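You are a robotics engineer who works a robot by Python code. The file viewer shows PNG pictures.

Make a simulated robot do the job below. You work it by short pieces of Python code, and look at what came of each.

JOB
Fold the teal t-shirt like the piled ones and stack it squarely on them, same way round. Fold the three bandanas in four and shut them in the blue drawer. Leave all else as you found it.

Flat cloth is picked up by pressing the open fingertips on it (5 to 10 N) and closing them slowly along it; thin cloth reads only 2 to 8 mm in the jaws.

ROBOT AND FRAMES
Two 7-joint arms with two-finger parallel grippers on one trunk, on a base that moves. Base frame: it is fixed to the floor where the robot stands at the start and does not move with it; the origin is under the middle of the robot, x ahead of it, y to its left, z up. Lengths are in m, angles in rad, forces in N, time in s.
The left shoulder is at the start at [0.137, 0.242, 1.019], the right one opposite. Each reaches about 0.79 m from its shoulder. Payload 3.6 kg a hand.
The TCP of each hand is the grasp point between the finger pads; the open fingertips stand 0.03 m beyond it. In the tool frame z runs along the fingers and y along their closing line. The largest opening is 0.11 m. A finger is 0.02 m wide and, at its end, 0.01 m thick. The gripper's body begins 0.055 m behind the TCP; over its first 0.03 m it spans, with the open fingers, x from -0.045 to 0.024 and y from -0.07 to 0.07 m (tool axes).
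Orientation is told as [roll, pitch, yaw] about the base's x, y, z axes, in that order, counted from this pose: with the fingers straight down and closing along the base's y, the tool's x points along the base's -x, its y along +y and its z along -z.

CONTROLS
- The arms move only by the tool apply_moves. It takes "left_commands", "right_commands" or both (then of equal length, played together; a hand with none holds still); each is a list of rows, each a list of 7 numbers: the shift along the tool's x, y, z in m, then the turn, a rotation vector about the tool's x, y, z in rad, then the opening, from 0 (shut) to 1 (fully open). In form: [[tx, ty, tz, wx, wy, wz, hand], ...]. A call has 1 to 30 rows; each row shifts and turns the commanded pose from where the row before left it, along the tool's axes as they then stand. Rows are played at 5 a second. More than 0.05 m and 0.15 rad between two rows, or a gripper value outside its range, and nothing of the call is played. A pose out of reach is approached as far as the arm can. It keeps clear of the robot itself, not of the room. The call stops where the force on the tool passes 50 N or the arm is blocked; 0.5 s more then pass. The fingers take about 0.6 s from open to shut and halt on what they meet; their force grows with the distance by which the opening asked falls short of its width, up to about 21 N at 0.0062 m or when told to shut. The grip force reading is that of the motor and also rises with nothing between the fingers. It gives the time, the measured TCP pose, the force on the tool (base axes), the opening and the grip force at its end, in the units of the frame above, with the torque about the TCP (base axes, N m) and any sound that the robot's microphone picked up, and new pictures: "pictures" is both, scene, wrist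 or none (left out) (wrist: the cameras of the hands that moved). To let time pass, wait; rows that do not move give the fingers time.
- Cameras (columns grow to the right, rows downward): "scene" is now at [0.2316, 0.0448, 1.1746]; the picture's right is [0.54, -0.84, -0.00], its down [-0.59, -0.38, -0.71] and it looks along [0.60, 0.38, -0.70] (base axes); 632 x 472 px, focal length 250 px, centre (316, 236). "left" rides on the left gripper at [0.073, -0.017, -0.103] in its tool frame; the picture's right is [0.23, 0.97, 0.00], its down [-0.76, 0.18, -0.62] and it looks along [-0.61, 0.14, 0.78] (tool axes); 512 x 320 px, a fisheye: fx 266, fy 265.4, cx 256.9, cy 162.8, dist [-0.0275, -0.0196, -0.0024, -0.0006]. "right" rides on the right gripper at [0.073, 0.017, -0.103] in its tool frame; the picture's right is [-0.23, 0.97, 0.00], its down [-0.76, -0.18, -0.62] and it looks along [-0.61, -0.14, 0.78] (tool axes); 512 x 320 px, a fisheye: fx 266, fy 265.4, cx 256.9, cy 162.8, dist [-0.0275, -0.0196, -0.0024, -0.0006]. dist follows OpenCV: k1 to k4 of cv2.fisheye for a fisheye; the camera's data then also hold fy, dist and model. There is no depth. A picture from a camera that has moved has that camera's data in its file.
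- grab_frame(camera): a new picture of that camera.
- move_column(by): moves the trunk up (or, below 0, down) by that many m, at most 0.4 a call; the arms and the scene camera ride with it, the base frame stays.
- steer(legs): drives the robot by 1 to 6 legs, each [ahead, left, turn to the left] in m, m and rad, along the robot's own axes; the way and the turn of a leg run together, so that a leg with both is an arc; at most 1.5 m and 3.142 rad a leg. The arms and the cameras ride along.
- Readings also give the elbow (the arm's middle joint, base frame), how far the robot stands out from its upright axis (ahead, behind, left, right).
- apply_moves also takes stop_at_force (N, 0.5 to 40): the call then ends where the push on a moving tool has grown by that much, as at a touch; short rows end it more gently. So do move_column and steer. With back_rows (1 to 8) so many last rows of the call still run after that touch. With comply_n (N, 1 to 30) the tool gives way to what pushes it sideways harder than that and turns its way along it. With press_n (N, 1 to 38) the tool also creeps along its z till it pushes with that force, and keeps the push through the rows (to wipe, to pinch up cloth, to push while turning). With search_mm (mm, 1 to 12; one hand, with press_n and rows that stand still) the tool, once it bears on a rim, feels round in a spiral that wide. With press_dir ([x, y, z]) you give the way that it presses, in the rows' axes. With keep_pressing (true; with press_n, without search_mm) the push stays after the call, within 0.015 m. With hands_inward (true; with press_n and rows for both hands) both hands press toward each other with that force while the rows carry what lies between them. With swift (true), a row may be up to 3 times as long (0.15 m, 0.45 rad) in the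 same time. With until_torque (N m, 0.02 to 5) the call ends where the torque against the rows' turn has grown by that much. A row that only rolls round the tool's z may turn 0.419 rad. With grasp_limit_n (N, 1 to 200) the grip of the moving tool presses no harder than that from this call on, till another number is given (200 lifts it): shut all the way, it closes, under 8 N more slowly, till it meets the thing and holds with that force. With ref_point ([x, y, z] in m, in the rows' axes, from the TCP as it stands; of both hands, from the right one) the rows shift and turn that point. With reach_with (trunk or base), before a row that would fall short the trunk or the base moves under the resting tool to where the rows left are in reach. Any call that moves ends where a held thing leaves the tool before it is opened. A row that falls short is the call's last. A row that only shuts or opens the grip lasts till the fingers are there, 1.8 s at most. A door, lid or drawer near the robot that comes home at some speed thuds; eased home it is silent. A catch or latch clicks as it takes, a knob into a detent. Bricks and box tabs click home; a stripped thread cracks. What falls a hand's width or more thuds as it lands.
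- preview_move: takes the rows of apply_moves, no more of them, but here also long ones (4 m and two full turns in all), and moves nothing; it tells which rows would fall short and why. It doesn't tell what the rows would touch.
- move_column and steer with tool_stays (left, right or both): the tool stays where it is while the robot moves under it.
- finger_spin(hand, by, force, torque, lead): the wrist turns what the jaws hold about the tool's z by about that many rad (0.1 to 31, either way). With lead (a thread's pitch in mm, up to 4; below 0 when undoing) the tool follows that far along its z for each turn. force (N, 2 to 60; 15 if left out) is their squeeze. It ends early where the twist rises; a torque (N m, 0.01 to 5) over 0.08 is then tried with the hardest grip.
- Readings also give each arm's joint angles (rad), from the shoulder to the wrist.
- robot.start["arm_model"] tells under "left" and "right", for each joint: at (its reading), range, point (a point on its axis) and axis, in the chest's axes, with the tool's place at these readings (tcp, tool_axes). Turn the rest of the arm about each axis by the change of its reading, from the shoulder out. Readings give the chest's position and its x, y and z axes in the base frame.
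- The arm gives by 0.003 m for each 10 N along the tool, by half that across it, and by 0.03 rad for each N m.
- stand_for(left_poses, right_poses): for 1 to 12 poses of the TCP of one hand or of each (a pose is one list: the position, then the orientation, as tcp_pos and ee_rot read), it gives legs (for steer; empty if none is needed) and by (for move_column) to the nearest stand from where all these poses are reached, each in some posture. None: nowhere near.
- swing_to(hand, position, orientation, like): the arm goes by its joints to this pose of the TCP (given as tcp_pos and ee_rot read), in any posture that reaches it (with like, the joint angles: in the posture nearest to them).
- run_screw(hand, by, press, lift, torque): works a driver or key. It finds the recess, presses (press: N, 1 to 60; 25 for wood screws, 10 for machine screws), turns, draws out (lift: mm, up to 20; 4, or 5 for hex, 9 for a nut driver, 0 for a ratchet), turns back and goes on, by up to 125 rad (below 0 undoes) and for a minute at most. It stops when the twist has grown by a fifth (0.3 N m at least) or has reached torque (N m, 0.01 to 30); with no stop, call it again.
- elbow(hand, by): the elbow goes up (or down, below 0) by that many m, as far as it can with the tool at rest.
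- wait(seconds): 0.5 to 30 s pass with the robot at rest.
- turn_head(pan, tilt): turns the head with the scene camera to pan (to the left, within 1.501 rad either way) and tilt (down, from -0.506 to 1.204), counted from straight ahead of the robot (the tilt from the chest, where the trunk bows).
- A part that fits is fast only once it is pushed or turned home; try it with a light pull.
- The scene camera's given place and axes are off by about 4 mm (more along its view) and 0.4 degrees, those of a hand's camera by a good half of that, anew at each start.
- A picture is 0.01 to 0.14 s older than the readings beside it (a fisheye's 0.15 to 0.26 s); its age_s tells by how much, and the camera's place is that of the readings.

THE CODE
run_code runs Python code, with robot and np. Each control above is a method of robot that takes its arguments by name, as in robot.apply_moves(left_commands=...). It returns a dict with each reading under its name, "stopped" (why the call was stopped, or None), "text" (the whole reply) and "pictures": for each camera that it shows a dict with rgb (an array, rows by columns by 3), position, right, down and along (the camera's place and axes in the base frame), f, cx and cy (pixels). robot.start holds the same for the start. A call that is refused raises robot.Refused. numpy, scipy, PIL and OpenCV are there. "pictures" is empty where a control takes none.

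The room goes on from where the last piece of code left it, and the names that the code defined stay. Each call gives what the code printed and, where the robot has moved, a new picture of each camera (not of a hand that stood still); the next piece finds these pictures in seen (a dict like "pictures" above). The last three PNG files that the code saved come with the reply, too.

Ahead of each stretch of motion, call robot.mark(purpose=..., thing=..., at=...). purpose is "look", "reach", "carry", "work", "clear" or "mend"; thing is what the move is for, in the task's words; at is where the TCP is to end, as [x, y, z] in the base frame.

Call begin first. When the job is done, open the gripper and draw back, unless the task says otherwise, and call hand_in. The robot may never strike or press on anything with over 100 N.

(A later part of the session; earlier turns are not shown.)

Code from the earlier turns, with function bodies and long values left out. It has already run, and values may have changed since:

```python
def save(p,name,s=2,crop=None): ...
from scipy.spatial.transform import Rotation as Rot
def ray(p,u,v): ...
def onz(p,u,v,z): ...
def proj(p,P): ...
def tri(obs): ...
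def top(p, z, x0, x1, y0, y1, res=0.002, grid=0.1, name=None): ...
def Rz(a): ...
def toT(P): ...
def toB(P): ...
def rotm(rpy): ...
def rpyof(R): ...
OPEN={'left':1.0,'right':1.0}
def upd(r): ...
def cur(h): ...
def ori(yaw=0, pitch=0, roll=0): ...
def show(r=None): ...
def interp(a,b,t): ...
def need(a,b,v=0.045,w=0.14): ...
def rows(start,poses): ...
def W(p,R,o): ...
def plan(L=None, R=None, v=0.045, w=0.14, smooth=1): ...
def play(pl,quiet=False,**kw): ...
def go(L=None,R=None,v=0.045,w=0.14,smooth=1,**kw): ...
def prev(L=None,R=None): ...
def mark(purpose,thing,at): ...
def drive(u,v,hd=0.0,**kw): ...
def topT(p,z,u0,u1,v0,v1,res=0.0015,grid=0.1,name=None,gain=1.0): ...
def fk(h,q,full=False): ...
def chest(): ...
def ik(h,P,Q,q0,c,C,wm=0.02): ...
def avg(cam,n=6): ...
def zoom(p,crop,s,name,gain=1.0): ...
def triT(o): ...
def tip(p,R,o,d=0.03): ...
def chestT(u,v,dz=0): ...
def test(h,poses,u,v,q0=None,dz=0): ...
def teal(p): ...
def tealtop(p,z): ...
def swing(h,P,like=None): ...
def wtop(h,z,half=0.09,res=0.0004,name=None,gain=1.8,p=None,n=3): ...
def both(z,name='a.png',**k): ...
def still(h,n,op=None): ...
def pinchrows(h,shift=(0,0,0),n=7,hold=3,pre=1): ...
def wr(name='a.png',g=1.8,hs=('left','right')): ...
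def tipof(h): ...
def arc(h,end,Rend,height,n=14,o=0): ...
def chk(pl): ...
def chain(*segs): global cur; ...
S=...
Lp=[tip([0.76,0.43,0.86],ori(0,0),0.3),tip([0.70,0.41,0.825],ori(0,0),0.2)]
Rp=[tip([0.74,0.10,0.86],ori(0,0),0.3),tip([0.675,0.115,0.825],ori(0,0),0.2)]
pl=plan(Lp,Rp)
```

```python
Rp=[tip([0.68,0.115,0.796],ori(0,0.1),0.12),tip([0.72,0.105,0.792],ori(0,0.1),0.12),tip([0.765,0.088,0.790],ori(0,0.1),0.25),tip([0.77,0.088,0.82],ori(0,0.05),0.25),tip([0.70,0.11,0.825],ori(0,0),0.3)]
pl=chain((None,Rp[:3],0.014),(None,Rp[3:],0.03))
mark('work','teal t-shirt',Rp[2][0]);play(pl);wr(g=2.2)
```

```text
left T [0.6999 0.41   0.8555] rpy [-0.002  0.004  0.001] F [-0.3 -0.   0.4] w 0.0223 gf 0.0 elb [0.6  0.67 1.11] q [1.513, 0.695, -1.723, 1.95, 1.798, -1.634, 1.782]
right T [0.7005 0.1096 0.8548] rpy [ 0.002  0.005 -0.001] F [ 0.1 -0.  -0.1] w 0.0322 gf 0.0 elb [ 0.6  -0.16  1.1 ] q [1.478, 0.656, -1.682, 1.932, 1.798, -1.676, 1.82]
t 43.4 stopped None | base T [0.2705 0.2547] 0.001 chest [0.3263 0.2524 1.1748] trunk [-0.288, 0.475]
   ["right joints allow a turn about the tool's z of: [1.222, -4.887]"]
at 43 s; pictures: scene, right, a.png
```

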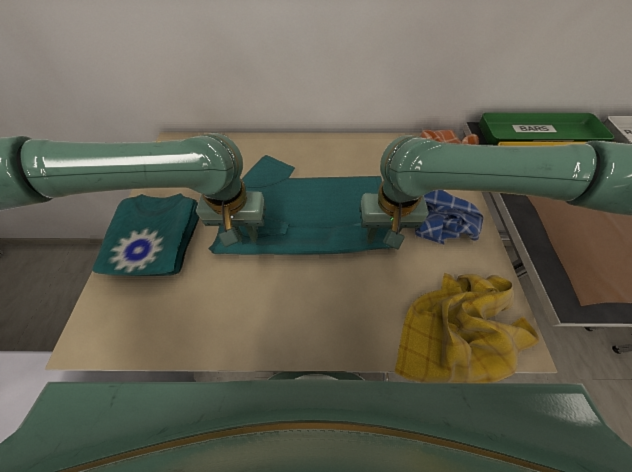

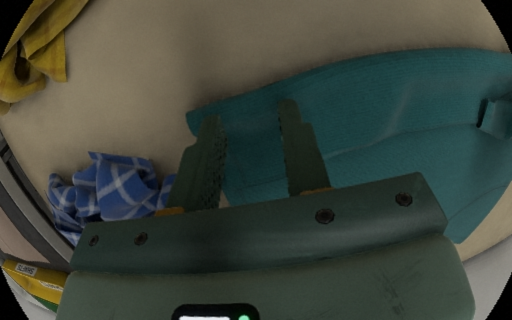

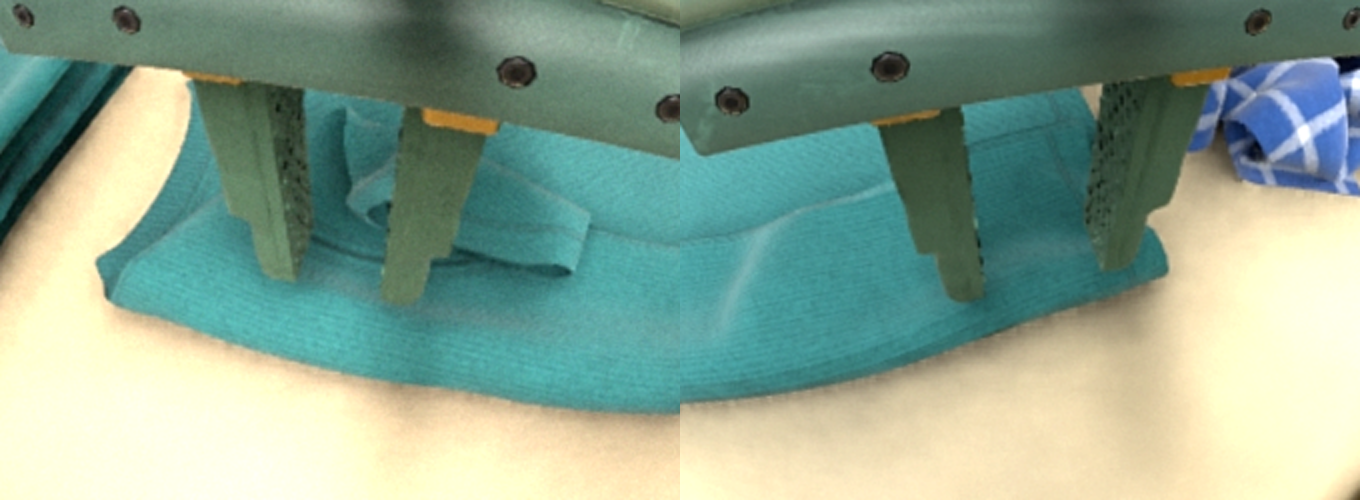

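```python
Lp=[tip([0.697,0.425,0.797],ori(0,0),0.3)];Rp=[tip([0.708,0.11,0.797],ori(0,0),0.3)]
mark('reach','teal t-shirt',Lp[-1][0]);go(Lp,Rp,quiet=True)
def sliderows(h,shift,n,pre=4,rot=(0,0,0)):
    P,R,o=cur(h);sp=np.ones(n);sp[0]=sp[-1]=0.5;s=np.cumsum(sp)/sp.sum()
    ps=[W(P+np.array(shift)*t,Rot.from_rotvec(np.array(rot)*t).as_matrix()@R,o) for t in s]
    return [[0,0,0,0,0,0,o]]*pre+rows((P,R,o),ps)
mark('work','teal t-shirt',Lp[-1][0]+[-0.085,0,-0.01])
r=upd(robot.apply_moves(left_commands=sliderows('left',(-0.085,0.006,0),8,5),right_commands=sliderows('right',(-0.093,0.004,0),8,5),press_n=3));show()
```

```text
left T [0.6116 0.4309 0.8154] rpy [-0.002 -0.005  0.001] F [ 0.1 -0.  -0.1] w 0.0333 gf 0.0 elb [0.56 0.7  1.09] q [1.379, 0.827, -1.808, 2.222, 1.538, -1.597, 1.96]
right T [0.6148 0.1141 0.813 ] rpy [-0.    -0.004  0.001] F [0.  0.  0.1] w 0.0322 gf 0.1 elb [ 0.58 -0.17  1.07] q [1.358, 0.689, -1.78, 2.169, 1.566, -1.651, 2.056]
t 47.5 stopped None | base T [0.2705 0.2547] 0.001 chest [0.3263 0.2523 1.1748] trunk [-0.288, 0.475]
   ["left joints allow a turn about the tool's z of: [4.887, -1.047]", "right joints allow a turn about the tool's z of: [0.873, -5.061]"]
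at 48 s; pictures: scene, right, left
```

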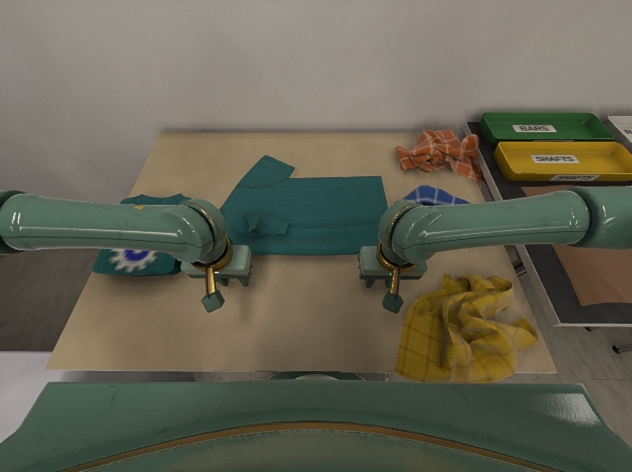

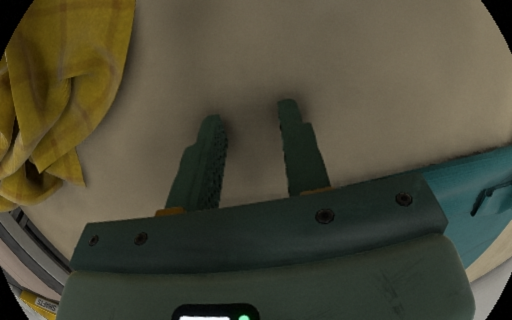

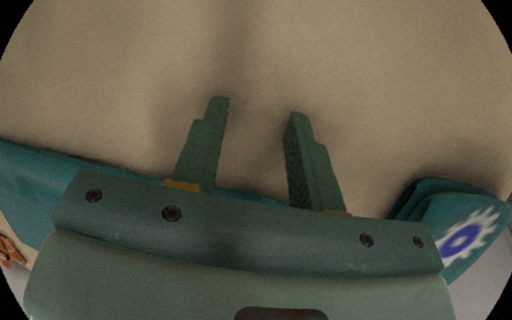

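```python
Lp=[tip([0.645,0.43,0.808],ori(0,0),0.3),tip([0.70,0.425,0.808],ori(0,0),0.3),tip([0.703,0.425,0.788],ori(0,0),0.3)]
Rp=[tip([0.65,0.113,0.808],ori(0,0),0.3),tip([0.71,0.11,0.808],ori(0,0),0.3),tip([0.713,0.11,0.788],ori(0,0),0.3)]
mark('mend','teal t-shirt',Lp[-1][0]);go(Lp,Rp,v=0.025)
r=upd(robot.apply_moves(left_commands=still('left',6),right_commands=still('right',6),press_n=5));show()
```

```text
left T [0.7034 0.4254 0.8178] rpy [-0.002  0.005  0.001] F [-0.3 -0.4  0.2] w 0.0333 gf 0.2 elb [0.59 0.68 1.09] q [1.424, 0.714, -1.724, 1.887, 1.696, -1.567, 1.695]
right T [0.713  0.1108 0.8185] rpy [0.    0.001 0.003] F [-0.2 -0.1  0. ] w 0.0322 gf 0.1 elb [ 0.6  -0.15  1.08] q [1.403, 0.618, -1.688, 1.824, 1.71, -1.613, 1.738]
t 49.3 stopped None | base T [0.2704 0.2548] 0.001 chest [0.3262 0.2524 1.1748] trunk [-0.288, 0.475]
   ["left joints allow a turn about the tool's z of: [4.712, -1.222]", "right joints allow a turn about the tool's z of: [1.222, -4.712]"]
left T [0.7035 0.4253 0.8145] rpy [0.    0.005 0.001] F [-0.8 -0.1  4.1] w 0.0333 gf 0.0 elb [0.59 0.68 1.09] q [1.415, 0.71, -1.724, 1.876, 1.691, -1.56, 1.689]
right T [0.713  0.1109 0.8139] rpy [0.    0.    0.001] F [-0.5 -0.3  4.3] w 0.0322 gf 0.1 elb [ 0.6  -0.15  1.08] q [1.393, 0.616, -1.688, 1.815, 1.698, -1.604, 1.733]
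t 50.6 stopped None | base T [0.2704 0.2548] 0.001 chest [0.3259 0.2522 1.1748] trunk [-0.288, 0.475]
   ["left joints allow a turn about the tool's z of: [4.712, -1.222]", "right joints allow a turn about the tool's z of: [1.222, -4.712]"]
at 51 s; pictures: scene, right, left
```

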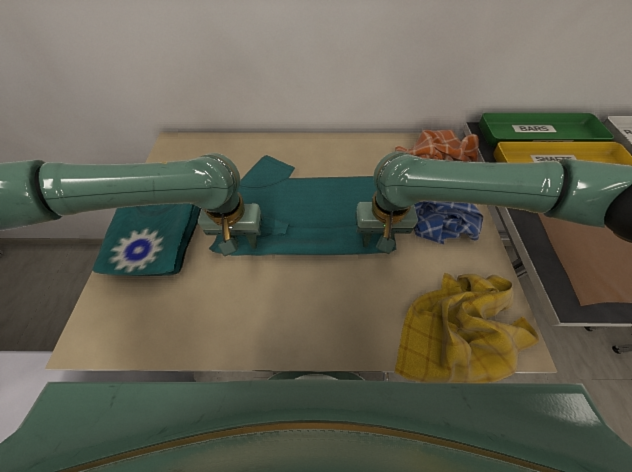

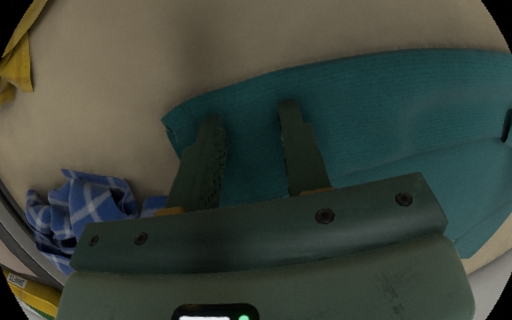

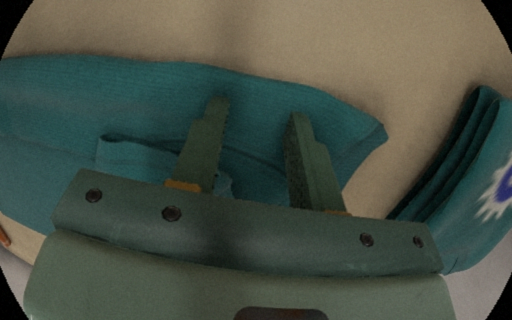

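```python
ZT=0.781
mark('work','teal t-shirt',cur('left')[0]+[-0.088,0,0])
r=upd(robot.apply_moves(left_commands=sliderows('left',(-0.088,0.006,0),8,0),right_commands=sliderows('right',(-0.093,0.004,0),8,0),press_n=4.5));show()
S=avg('scene');topT(S,0.783,0.45,1.0,0.0,0.6,0.0006,0.05,'b.png',1.6);
```

```text
left T [0.6163 0.4313 0.8144] rpy [-0.002  0.002  0.001] F [ 1.4 -1.2  4.5] w 0.0333 gf 0.0 elb [0.56 0.7  1.09] q [1.375, 0.826, -1.798, 2.203, 1.552, -1.592, 1.936]
right T [0.6209 0.1144 0.8136] rpy [ 0.002 -0.004  0.001] F [1.3 0.7 3.4] w 0.0322 gf 0.3 elb [ 0.59 -0.17  1.07] q [1.363, 0.688, -1.777, 2.15, 1.574, -1.644, 2.037]
t 52.6 stopped None | base T [0.2705 0.2547] 0.001 chest [0.3263 0.2521 1.1747] trunk [-0.288, 0.475]
   ["left joints allow a turn about the tool's z of: [4.887, -1.047]", "right joints allow a turn about the tool's z of: [0.873, -4.887]"]
at 53 s; pictures: scene, right, left, b.png
```

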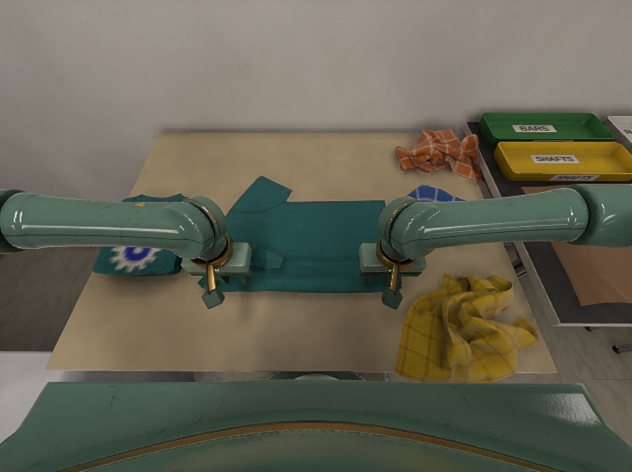

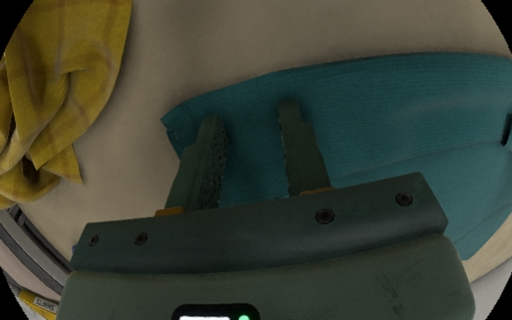

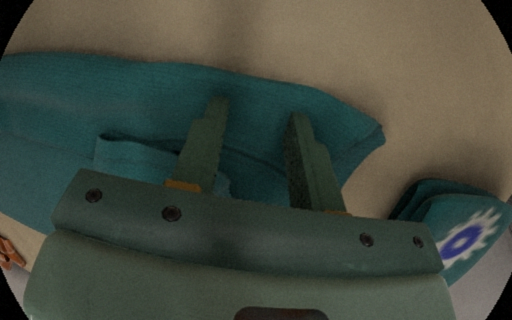

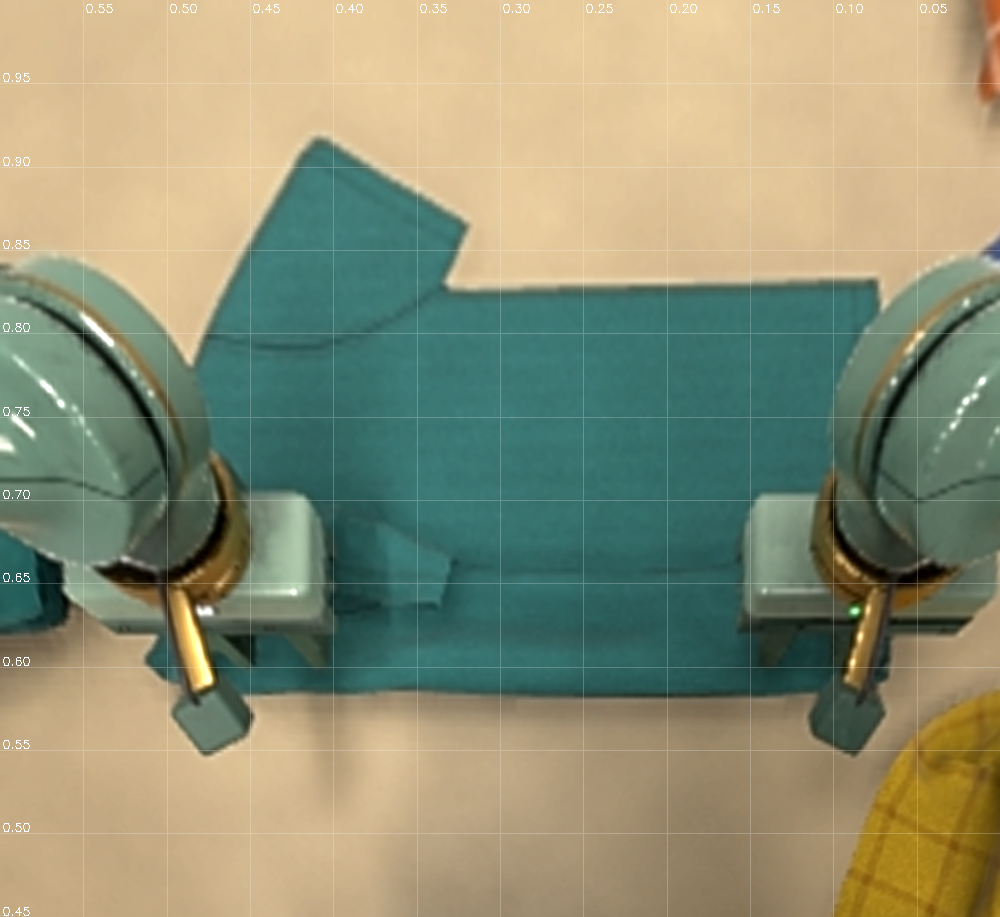

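```python
o=0.033/0.11;H=np.pi/2
a=tipof('left');b=tipof('right')
Lp=[tip(a+[0,0,0.03],ori(0),0.3),tip([0.76,0.42,0.85],ori(-0.8),o),tip([0.896,0.409,0.803],ori(-H),o)]
Rp=[tip(b+[0,0,0.03],ori(0),0.3),tip([0.72,0.10,0.84],ori(0.8),o),tip([0.815,0.088,0.803],ori(H),o)]
pl=plan(Lp,Rp)
if chk(pl):
    mark('reach','teal t-shirt',Lp[-1][0]);play(pl);both(0.784,'b.png',gain=2.0)
```

```text
every row is in reach
left T [0.8949 0.4085 0.8311] rpy [-0.002  0.    -1.577] F [-0.3 -0.4  0.2] w 0.0333 gf 0.0 elb [0.64 0.54 1.08] q [1.41, 0.229, -1.429, 0.796, 1.81, -1.681, -0.499]
right T [0.8137 0.0879 0.8296] rpy [0.01  0.004 1.568] F [-0.1  0.   0.1] w 0.0322 gf 0.1 elb [ 0.61 -0.11  1.07] q [1.365, 0.504, -1.485, 1.386, 1.803, -1.717, -0.154]
t 56.6 stopped None | base T [0.2705 0.2547] 0.001 chest [0.3266 0.2523 1.1748] trunk [-0.288, 0.475]
   ["left joints allow a turn about the tool's z of: [2.443, -3.491]", "right joints allow a turn about the tool's z of: [3.142, -2.793]"]
at 57 s; pictures: scene, right, left, b.png
```

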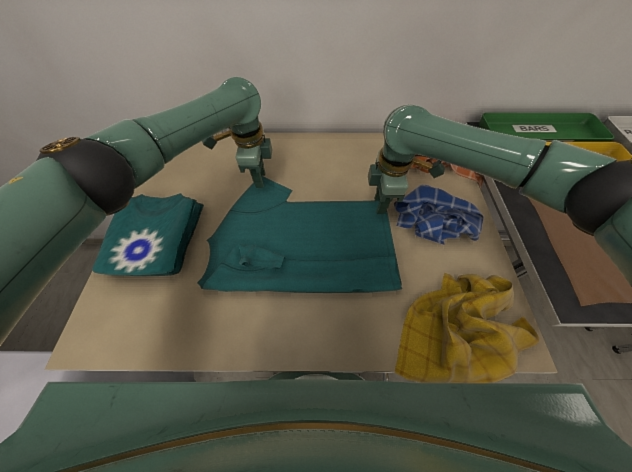

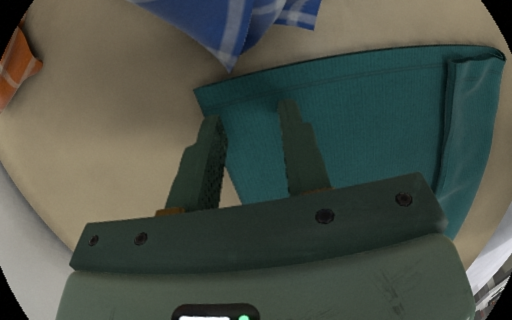

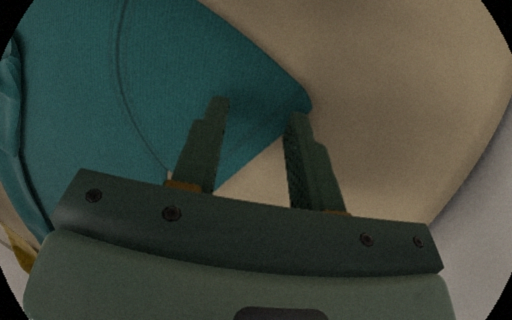

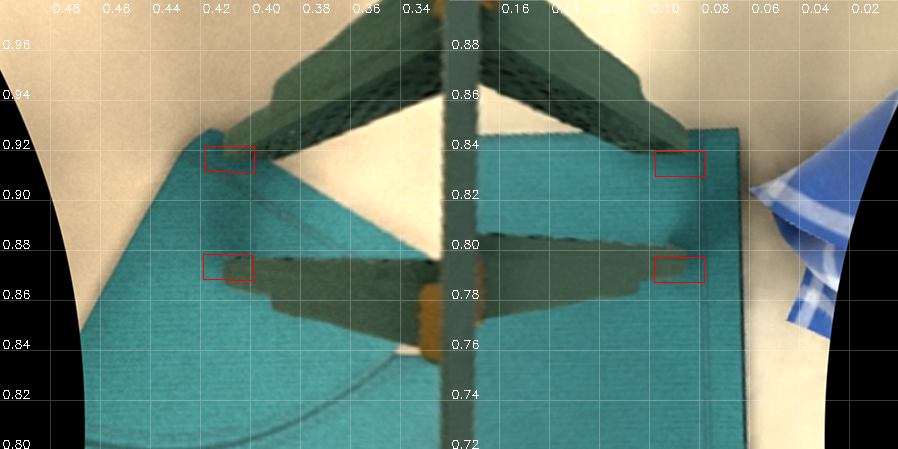

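```python
def pinch(shL=None,shR=None,n=6,pre=5,F=7,hold=3):
    kw={}
    if shL is not None: kw['left_commands']=pinchrows('left',shL,n,hold,pre)
    if shR is not None: kw['right_commands']=pinchrows('right',shR,n,hold,pre)
    r=upd(robot.apply_moves(press_n=F,**kw))
    if shL is not None: OPEN['left']=0
    if shR is not None: OPEN['right']=0
    show();return r
def press(hs,F=7,n=5):
    r=upd(robot.apply_moves(press_n=F,**{h+'_commands':still(h,n) for h in hs}))
    print({h:(tipof(h).round(4),r[h+'_force'][2]) for h in hs});return r
go([tip([0.898,0.411,0.7865],ori(-H),o)],[tip([0.824,0.083,0.7865],ori(H),o)],v=0.015,quiet=True)
r=press(['left','right'])
mark('work','teal t-shirt',cur('left')[0])
if min(r['left_force'][2],r['right_force'][2])>4:
    pinch((-0.012,0,0),(-0.012,0,0),pre=0);wr(g=2.2)
```

```text
{'left': (array([0.8977, 0.4105, 0.7826]), 7.7), 'right': (array([0.8244, 0.0833, 0.7817]), 6.9)}
left T [0.8865 0.4105 0.8123] rpy [ 0.003  0.002 -1.57 ] F [ 1.3 -1.   6.1] w 0.0054 gf 2.0 elb [0.64 0.54 1.07] q [1.372, 0.248, -1.433, 0.831, 1.77, -1.641, -0.489]
right T [0.8129 0.0833 0.8117] rpy [-0.005 -0.007  1.577] F [1.6 0.6 6.9] w 0.0054 gf 3.9 elb [ 0.61 -0.12  1.06] q [1.323, 0.513, -1.477, 1.374, 1.744, -1.663, -0.199]
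t 60.5 stopped None | base T [0.2705 0.2547] 0.001 chest [0.3258 0.2521 1.1748] trunk [-0.288, 0.475]
   ["left joints allow a turn about the tool's z of: [2.443, -3.491]", "right joints allow a turn about the tool's z of: [3.142, -2.793]"]
at 61 s; pictures: scene, right, left, a.png
```

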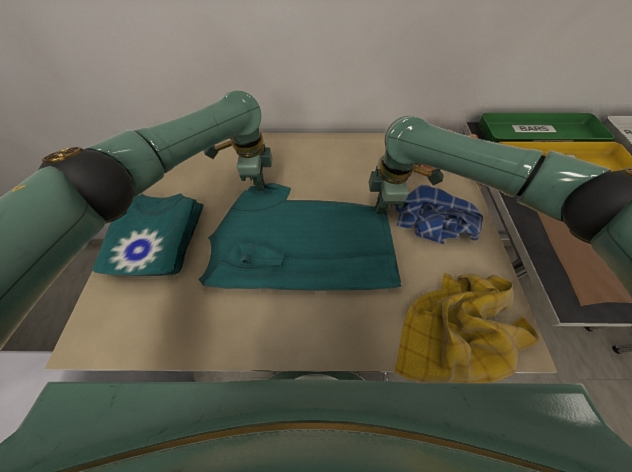

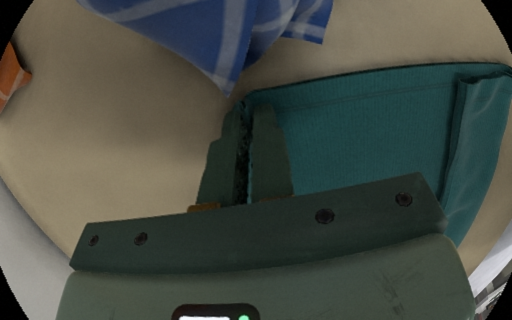

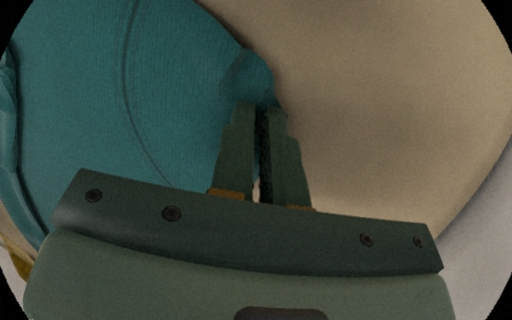

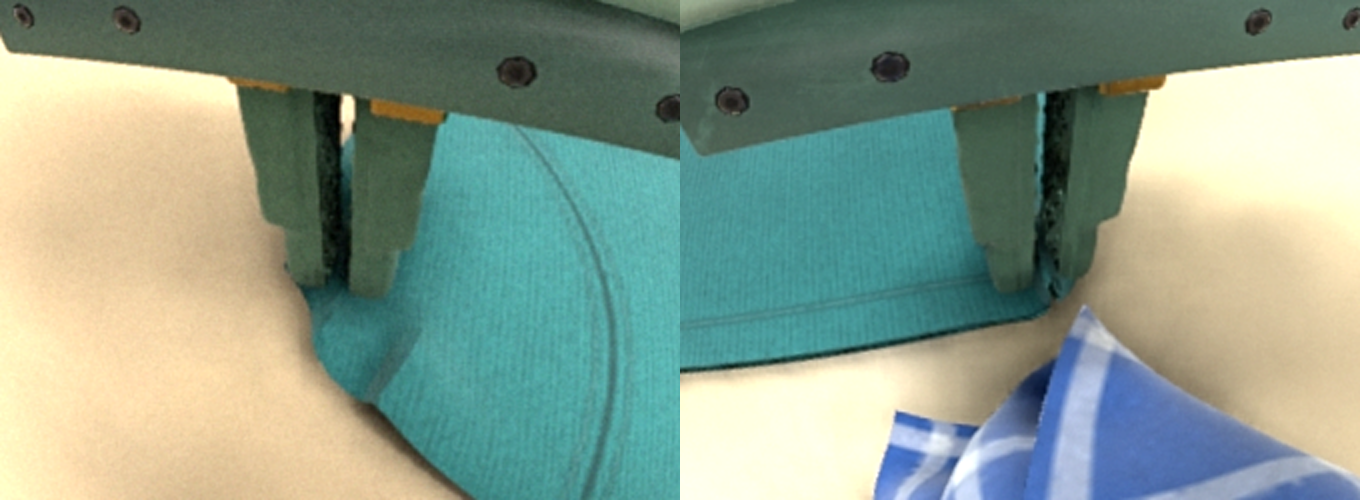

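```python
def lean(R,du=0,dv=0):
    # lean so that the fingers point toward +u by du and toward +v by dv (rad)
    return Rot.from_rotvec([dv,-du,0]).as_matrix()@R
for aL,aR in((0.6,0.65),(0.5,0.6),(0.4,0.5)):
    pl={'left':arc('left',[0.668,0.411,0.804],lean(ori(-H),aL),0.085,13),'right':arc('right',[0.738,0.083,0.795],lean(ori(H),aR),0.027,13)}
    if chk(pl):
        mark('work','teal t-shirt',pl['left'][-1][0]);play(pl)
        S=avg('scene');topT(S,0.785,0.45,1.0,0.0,0.6,0.0006,0.05,'b.png',1.6);wr(g=2.2);break
```

```text
every row is in reach
left T [0.6503 0.4107 0.827 ] rpy [ 0.597 -0.002 -1.568] F [-0.4 -0.4  0.7] w 0.0033 gf 21.1 elb [0.55 0.69 1.04] q [1.166, 0.787, -1.778, 2.354, 0.841, -1.84, 0.721]
right T [0.7205 0.0827 0.8154] rpy [-0.649  0.004  1.573] F [-0.2  0.6  0.4] w 0.0052 gf 3.9 elb [ 0.54 -0.19  1.03] q [1.094, 0.796, -1.607, 2.149, 0.749, -1.62, 0.449]
t 64.2 stopped None | base T [0.2705 0.2547] 0.001 chest [0.3266 0.2525 1.1744] trunk [-0.288, 0.475]
   ["left joints allow a turn about the tool's z of: [4.189, -3.665]", "right joints allow a turn about the tool's z of: [3.84, -4.014]"]
at 64 s; pictures: scene, right, left, b.png, a.png
```

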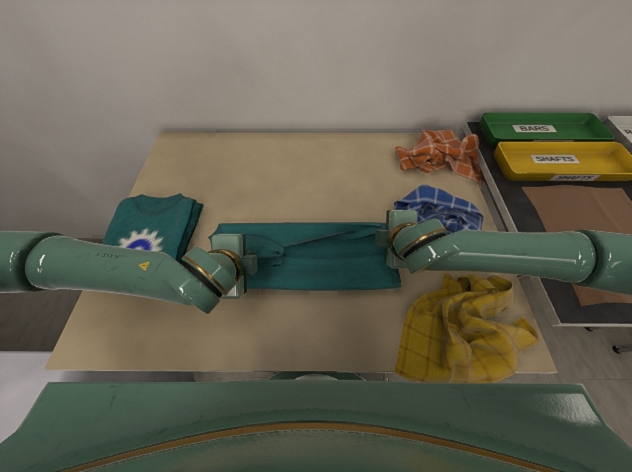

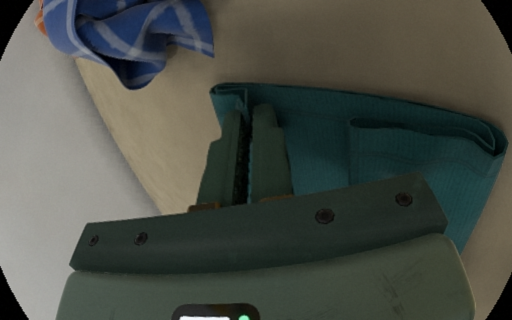

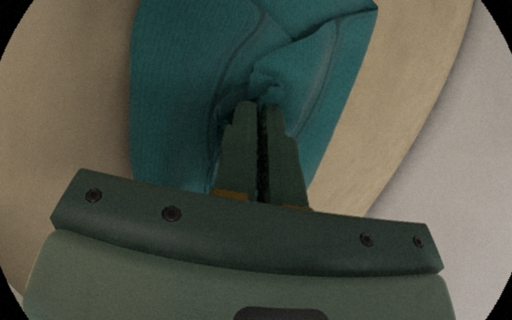

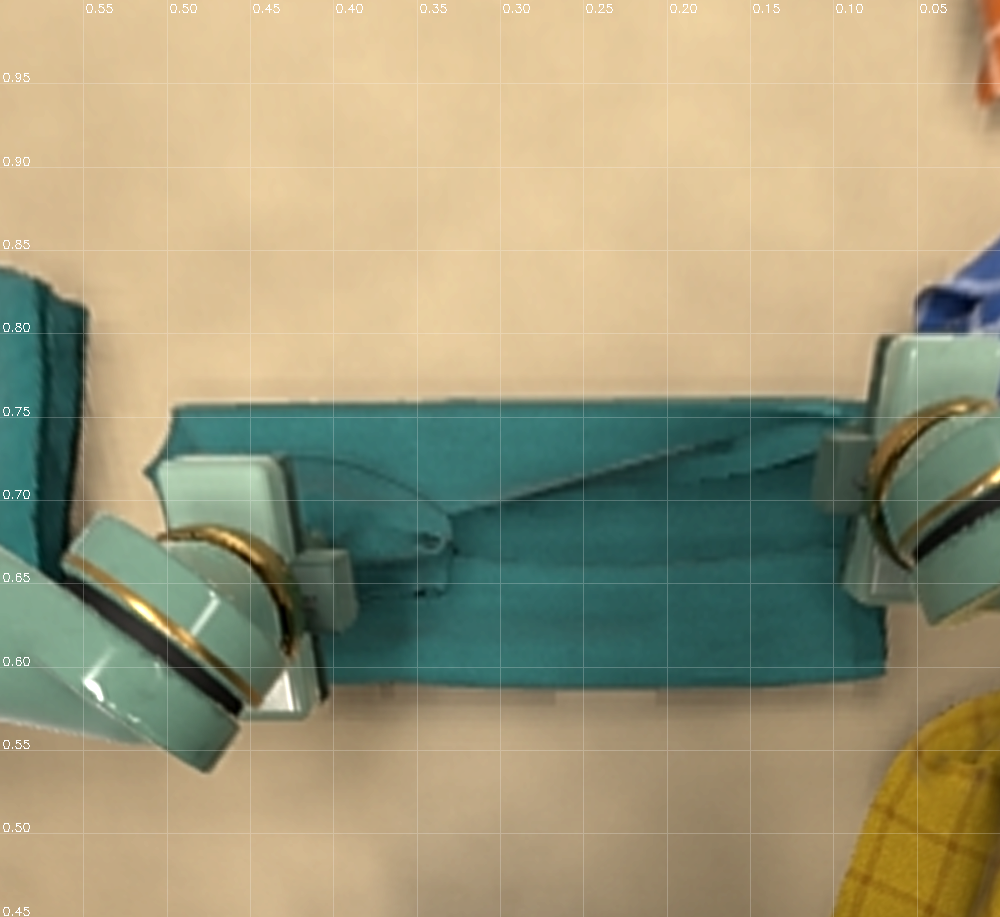

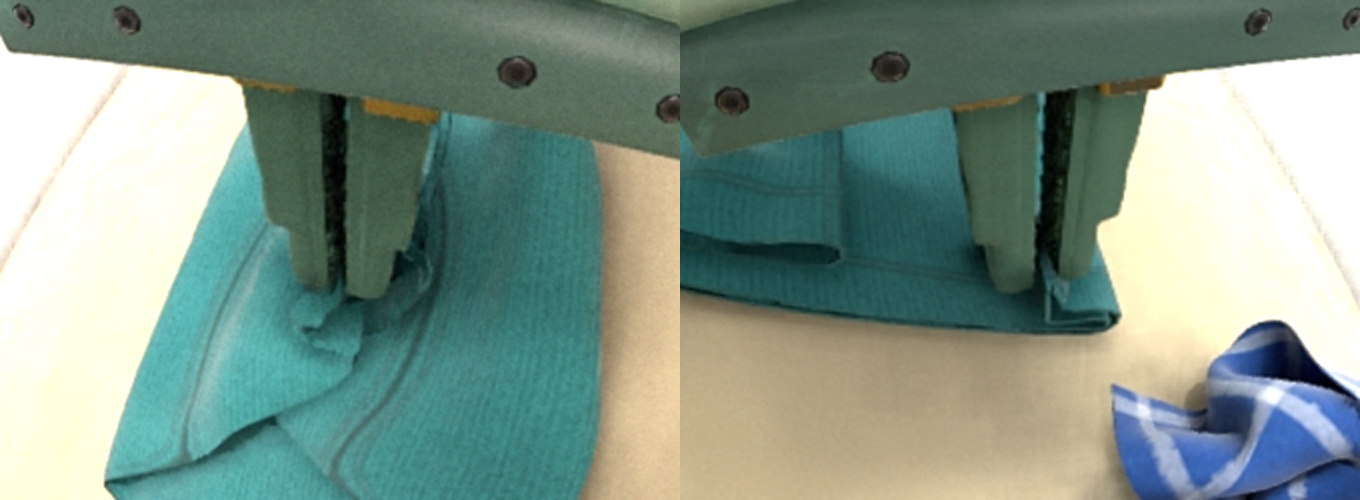

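```python
def ftip(p,R,w,side):
    # pose whose finger on the given side (a direction in the table frame) has its tip at p
    y=R[:,1]*np.sign(R[:,1]@np.array(side,float))
    return tip(np.array(p,float)-y*(w/2+0.005),R,w/0.11)
U=np.array([1.,0,0]);V=np.array([0,1.,0])
Lp=[ftip([0.682,0.411,0.808],lean(ori(-H),0.35),0.016,U),ftip([0.675,0.411,0.802],lean(ori(-H),-0.1),0.028,U),ftip([0.622,0.413,0.797],lean(ori(-H),-0.15),0.028,U)]
Rp=[ftip([0.752,0.083,0.799],lean(ori(H),0.35),0.016,U),ftip([0.745,0.085,0.792],lean(ori(H),-0.1),0.028,U),ftip([0.688,0.086,0.789],lean(ori(H),-0.15),0.028,U)]
Lq=[tip([0.605,0.43,0.835],ori(-H),0.3),tip([0.70,0.56,0.89],ori(-2.2),0.3)]
Rq=[tip([0.665,0.08,0.83],ori(H),0.3),tip([0.60,0.02,0.89],ori(0.8),0.3)]
pl=chain((Lp,Rp,0.014),(Lq,Rq,0.04))
if chk(pl):
    mark('clear','teal t-shirt',Lq[-1][0]);play(pl)
    S=avg('scene');topT(S,0.785,0.5,0.85,0.0,0.6,0.0005,0.05,'b.png',1.8);wr(g=2.2)
```

```text
every row is in reach
left T [0.6996 0.5605 0.92  ] rpy [-0.004  0.    -2.2  ] F [-0.4 -0.2  0. ] w 0.0327 gf 0.0 elb [0.5  0.77 1.14] q [1.496, 1.141, -1.494, 2.035, 1.99, -1.808, -0.74]
right T [0.5997 0.0206 0.9203] rpy [ 0.    -0.002  0.791] F [-0.1  0.1  0. ] w 0.0333 gf 0.1 elb [ 0.51 -0.25  1.14] q [1.555, 1.1, -1.637, 2.447, 1.908, -1.796, 1.129]
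t 68.6 stopped None | base T [0.2705 0.2547] 0.001 chest [0.3266 0.2524 1.1741] trunk [-0.288, 0.475]
   ["left joints allow a turn about the tool's z of: [2.269, -3.84]", "right joints allow a turn about the tool's z of: [1.92, -4.189]"]
at 69 s; pictures: scene, right, left, b.png, a.png
```

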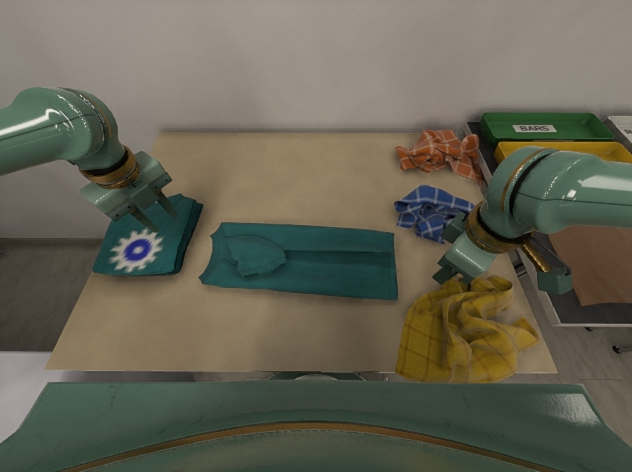

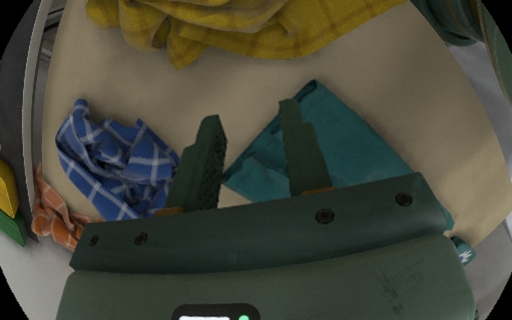

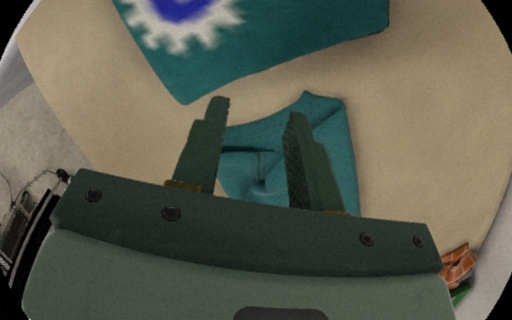

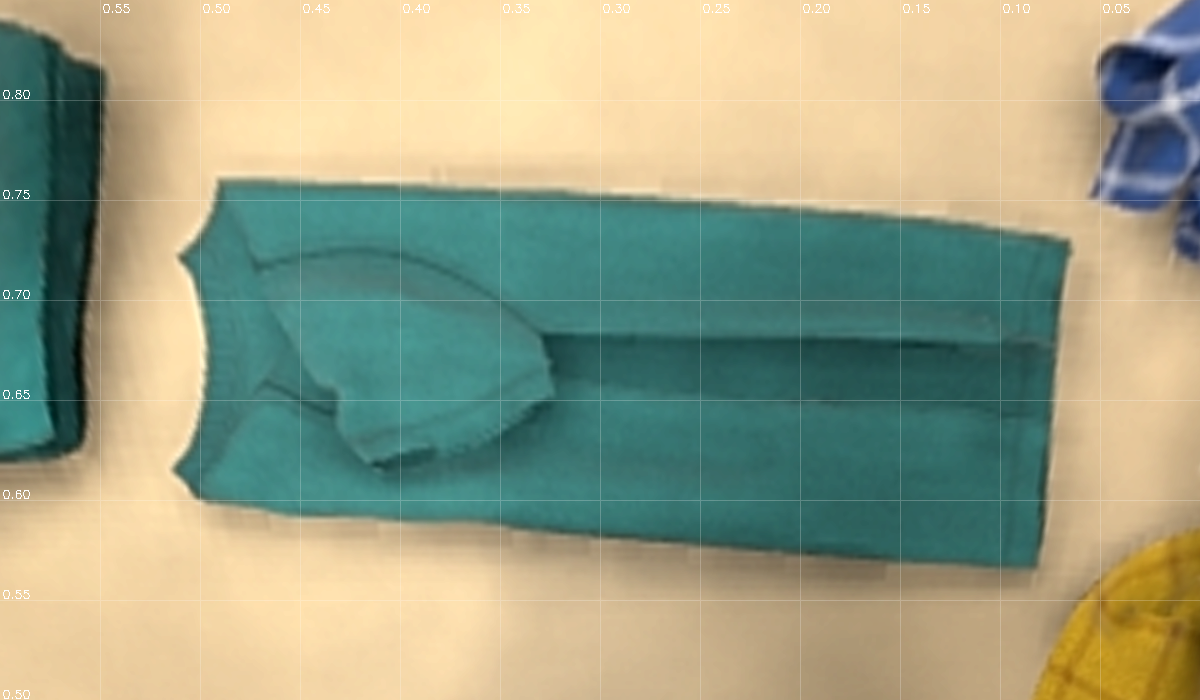

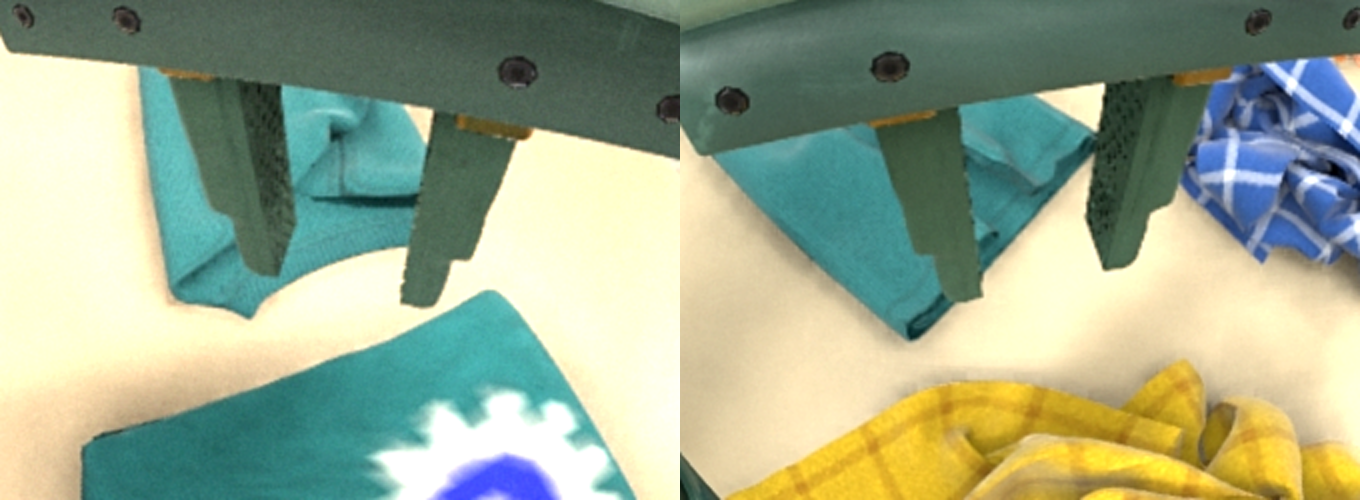

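```python
def sc(n=4):
    p=avg('scene',n);p['position']=np.array(p['position'])+toB([0.003,0,0.011]);return p
S=sc();topT(S,0.786,0.5,0.85,0.0,0.6,0.0005,0.05,'b.png',1.8)
Rr=avg('right');save(np.clip(Rr['rgb']*2.2,0,255),'a.png',2)
for uv in((445,5),(440,25),(455,45),(480,42),(500,60)):
    o_,d_=ray(Rr,*uv);print(uv,toT(o_),toT(d_),toT(onz(Rr,*uv,0.75)),toT(onz(Rr,*uv,0.65)))
ya=-0.075
for vb in(0.25,0.19,0.13):
    print('base v',vb)
    test('left',[tip([0.75,0.475,0.785],ori(-np.pi+ya),0),tip([0.735,0.29,0.96],lean(ori(-np.pi+ya),0,0.25),0),tip([0.72,0.095,0.80],lean(ori(-np.pi+ya),0,0.45),0),tip([0.715,0.04,0.80],lean(ori(-np.pi+ya),0,-0.1),0)],0.27,vb,q0=np.array([1.5,.6,-1.5,1.7,1.9,-1.8,-1.5]))
    test('right',[tip([0.622,0.485,0.785],lean(ori(ya),0.15),0),tip([0.607,0.3,0.96],lean(ori(ya),0.15,0.25),0),tip([0.593,0.105,0.80],lean(ori(ya),0.15,0.5),0)],0.27,vb)
```

```text
(445, 5) [ 0.5365 -0.0197  1.0229] [-0.3853  0.5017 -0.7745] [0.4007 0.1571 0.75  ] [0.351  0.2219 0.65  ]
(440, 25) [ 0.5365 -0.0197  1.0229] [-0.31    0.5398 -0.7826] [0.4284 0.1686 0.75  ] [0.3888 0.2375 0.65  ]
(455, 45) [ 0.5365 -0.0197  1.0229] [-0.2938  0.6095 -0.7364] [0.4276 0.2062 0.75  ] [0.3877 0.2889 0.65  ]
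(480, 42) [ 0.5365 -0.0197  1.0229] [-0.3774  0.6389 -0.6704] [0.3829 0.2404 0.75  ] [0.3266 0.3357 0.65  ]
(500, 60) [ 0.5365 -0.0197  1.0229] [-0.3893  0.7008 -0.5978] [0.3588 0.3003 0.75  ] [0.2937 0.4175 0.65  ]
base v 0.25
  l [0.75  0.475 0.815] err 0.000 0.00 [ 1.18  0.77 -1.36  1.71  1.7  -1.75 -1.75] marg 0.80 elb [0.56 0.69 1.05]
  l [0.735 0.283 0.989] err 0.000 0.00 [ 1.87  0.16 -1.74  1.58  2.36 -2.05 -1.14] marg 0.50 elb [0.66 0.51 1.21]
  l [0.72  0.082 0.827] err 0.056 0.12 [ 1.31 -0.4  -1.57  0.9   1.83 -2.22 -1.12] marg 0.00 elb [0.6  0.34 1.06]
  l [0.715 0.043 0.83 ] err 0.011 0.02 [ 1.34 -0.4  -1.57  0.85  1.69 -1.59 -1.48] marg 0.00 elb [0.6  0.34 1.07]
  r [0.618 0.485 0.815] err 0.030 0.06 [ 1.12 -0.4  -1.57  1.21  1.4  -1.86  2.26] marg 0.00 elb [0.57 0.15 1.01]
  r [0.603 0.293 0.989] err 0.000 0.00 [ 1.9   0.2  -1.71  2.17  1.82 -1.45  2.51] marg 0.34 elb [ 0.65 -0.03  1.22]
  r [0.589 0.091 0.826] err 0.000 0.00 [ 0.47  1.03 -0.92  2.37  1.27 -1.27  1.52] marg 0.15 elb [ 0.42 -0.25  1.  ]
base v 0.19
  l [0.75  0.475 0.815] err 0.000 0.00 [ 1.12  0.89 -1.27  1.7   1.71 -1.73 -1.91] marg 0.81 elb [0.53 0.65 1.05]
  l [0.735 0.283 0.989] err 0.000 0.00 [ 1.9   0.34 -1.77  1.72  2.33 -2.02 -1.19] marg 0.53 elb [0.65 0.51 1.22]
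  l [0.72  0.082 0.827] err 0.017 0.03 [ 1.3  -0.4  -1.57  0.82  1.86 -2.29 -1.14] marg 0.00 elb [0.6  0.28 1.06]
  l [0.715 0.043 0.83 ] err 0.000 0.00 [ 1.29 -0.22 -1.49  1.1   1.66 -1.72 -1.39] marg 0.18 elb [0.62 0.33 1.05]
  r [0.618 0.485 0.815] err 0.073 0.15 [ 1.12 -0.4  -1.57  1.21  1.33 -1.74  2.21] marg 0.00 elb [0.57 0.09 1.01]
  r [0.603 0.293 0.989] err 0.000 0.00 [ 1.88  0.01 -1.68  1.98  1.84 -1.47  2.52] marg 0.41 elb [ 0.65 -0.03  1.21]
  r [0.589 0.091 0.826] err 0.000 0.00 [ 0.51  0.8  -0.99  2.35  1.2  -1.47  1.71] marg 0.17 elb [ 0.44 -0.26  0.96]
base v 0.13
  l [0.75  0.475 0.815] err 0.000 0.00 [ 1.05  0.99 -1.16  1.65  1.72 -1.71 -2.08] marg 0.86 elb [0.5  0.62 1.06]
  l [0.735 0.283 0.989] err 0.000 0.00 [ 1.91  0.52 -1.79  1.83  2.29 -2.02 -1.26] marg 0.57 elb [0.63 0.5  1.22]
  l [0.72  0.082 0.827] err 0.000 0.00 [ 1.37 -0.25 -1.69  1.    1.99 -2.26 -1.09] marg 0.15 elb [0.62 0.26 1.06]
  l [0.715 0.043 0.83 ] err 0.000 0.00 [ 1.28 -0.01 -1.49  1.36  1.68 -1.75 -1.33] marg 0.39 elb [0.63 0.34 1.04]
  r [0.618 0.485 0.815] err 0.117 0.24 [ 1.11 -0.4  -1.57  1.21  1.27 -1.63  2.17] marg 0.00 elb [0.57 0.03 1.01]
  r [0.603 0.293 0.989] err 0.000 0.00 [ 1.82 -0.17 -1.64  1.76  1.86 -1.54  2.5 ] marg 0.23 elb [ 0.65 -0.03  1.2 ]
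  r [0.589 0.091 0.826] err 0.000 0.00 [ 0.56  0.58 -1.06  2.28  1.15 -1.63  1.85] marg 0.23 elb [ 0.46 -0.26  0.92]
at 69 s; pictures: b.png, a.png
```

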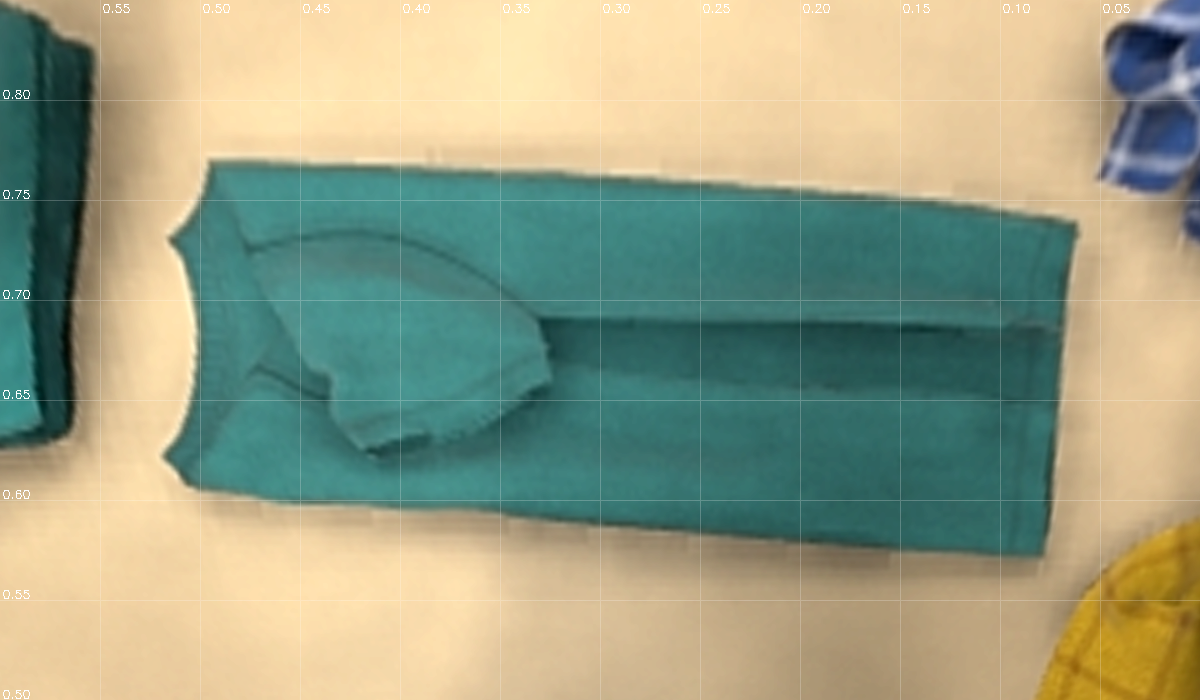

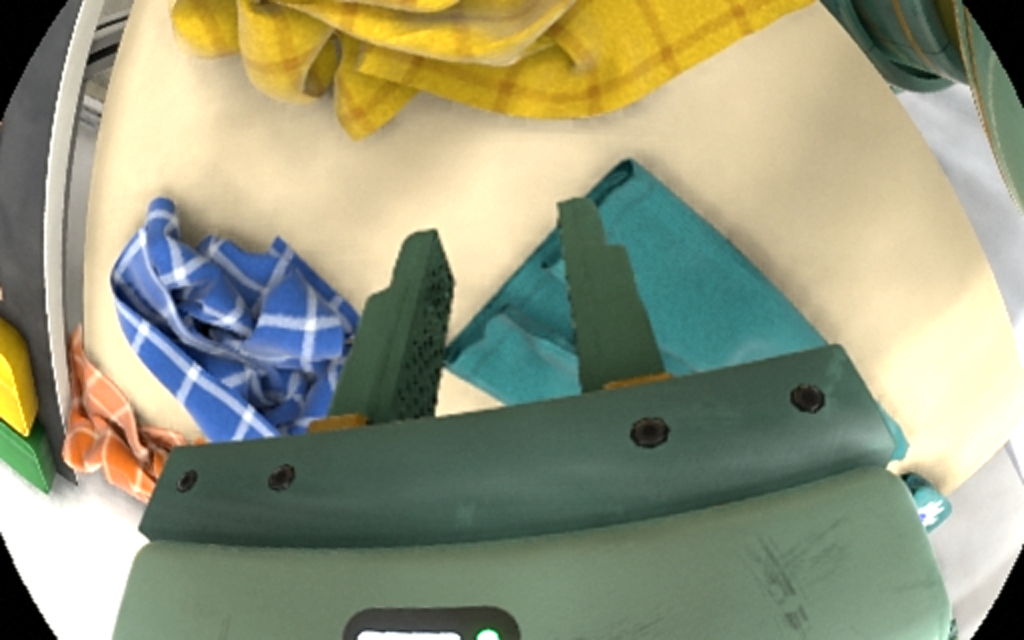

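```python
mark('reach','teal t-shirt',[0.752,0.467,0.835])
drive(0.27,0.315)
o=0.038/0.11
RL=lean(ori(-np.pi+ya),-0.05);RR=lean(ori(ya),0.12)
Lp=[tip([0.76,0.52,0.86],ori(-2.9),o),tip([0.752,0.467,0.808],RL,o)]
Rp=[tip([0.615,0.36,0.85],lean(ori(0.2),0.1),o),tip([0.621,0.475,0.808],RR,o)]
pl=plan(Lp,Rp)
if chk(pl):
    play(pl);both(0.788,'b.png',gain=2.2)
```

```text
left T [0.6995 0.6207 0.9196] rpy [-0.004  0.002 -2.2  ] F [-0.  -0.1  0.2] w 0.0327 gf 0.0 elb [0.5  0.83 1.14] q [1.497, 1.14, -1.496, 2.037, 1.986, -1.808, -0.735]
right T [0.5987 0.082  0.9199] rpy [0.    0.    0.793] F [-0.2  0.2  0.3] w 0.0333 gf 0.1 elb [ 0.51 -0.19  1.14] q [1.555, 1.098, -1.639, 2.447, 1.908, -1.796, 1.129]
t 69.9 stopped None | base T [0.2686 0.3159] 0.002 chest [0.3266 0.3138 1.174 ] trunk [-0.287, 0.476]
every row is in reach
left T [0.7532 0.4658 0.8374] rpy [ 0.004  -0.051   3.0652] F [-0.3 -0.3  0.2] w 0.0357 gf 0.0 elb [0.6  0.7  1.06] q [1.319, 0.586, -1.463, 1.653, 1.834, -1.815, -1.585]
right T [0.6167 0.4751 0.8382] rpy [ 0.005 -0.119 -0.076] F [-0.2  0.1  0.4] w 0.0373 gf 0.1 elb [0.62 0.19 1.08] q [1.433, -0.307, -1.784, 1.403, 1.721, -1.728, 2.384]
t 72.3 stopped None | base T [0.2686 0.3159] 0.0 chest [0.3266 0.3127 1.1743] trunk [-0.287, 0.476]
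   ["left joints allow a turn about the tool's z of: [1.396, -4.712]", "right joints allow a turn about the tool's z of: [0.698, -5.411]"]
at 72 s; pictures: scene, right, left, b.png
```

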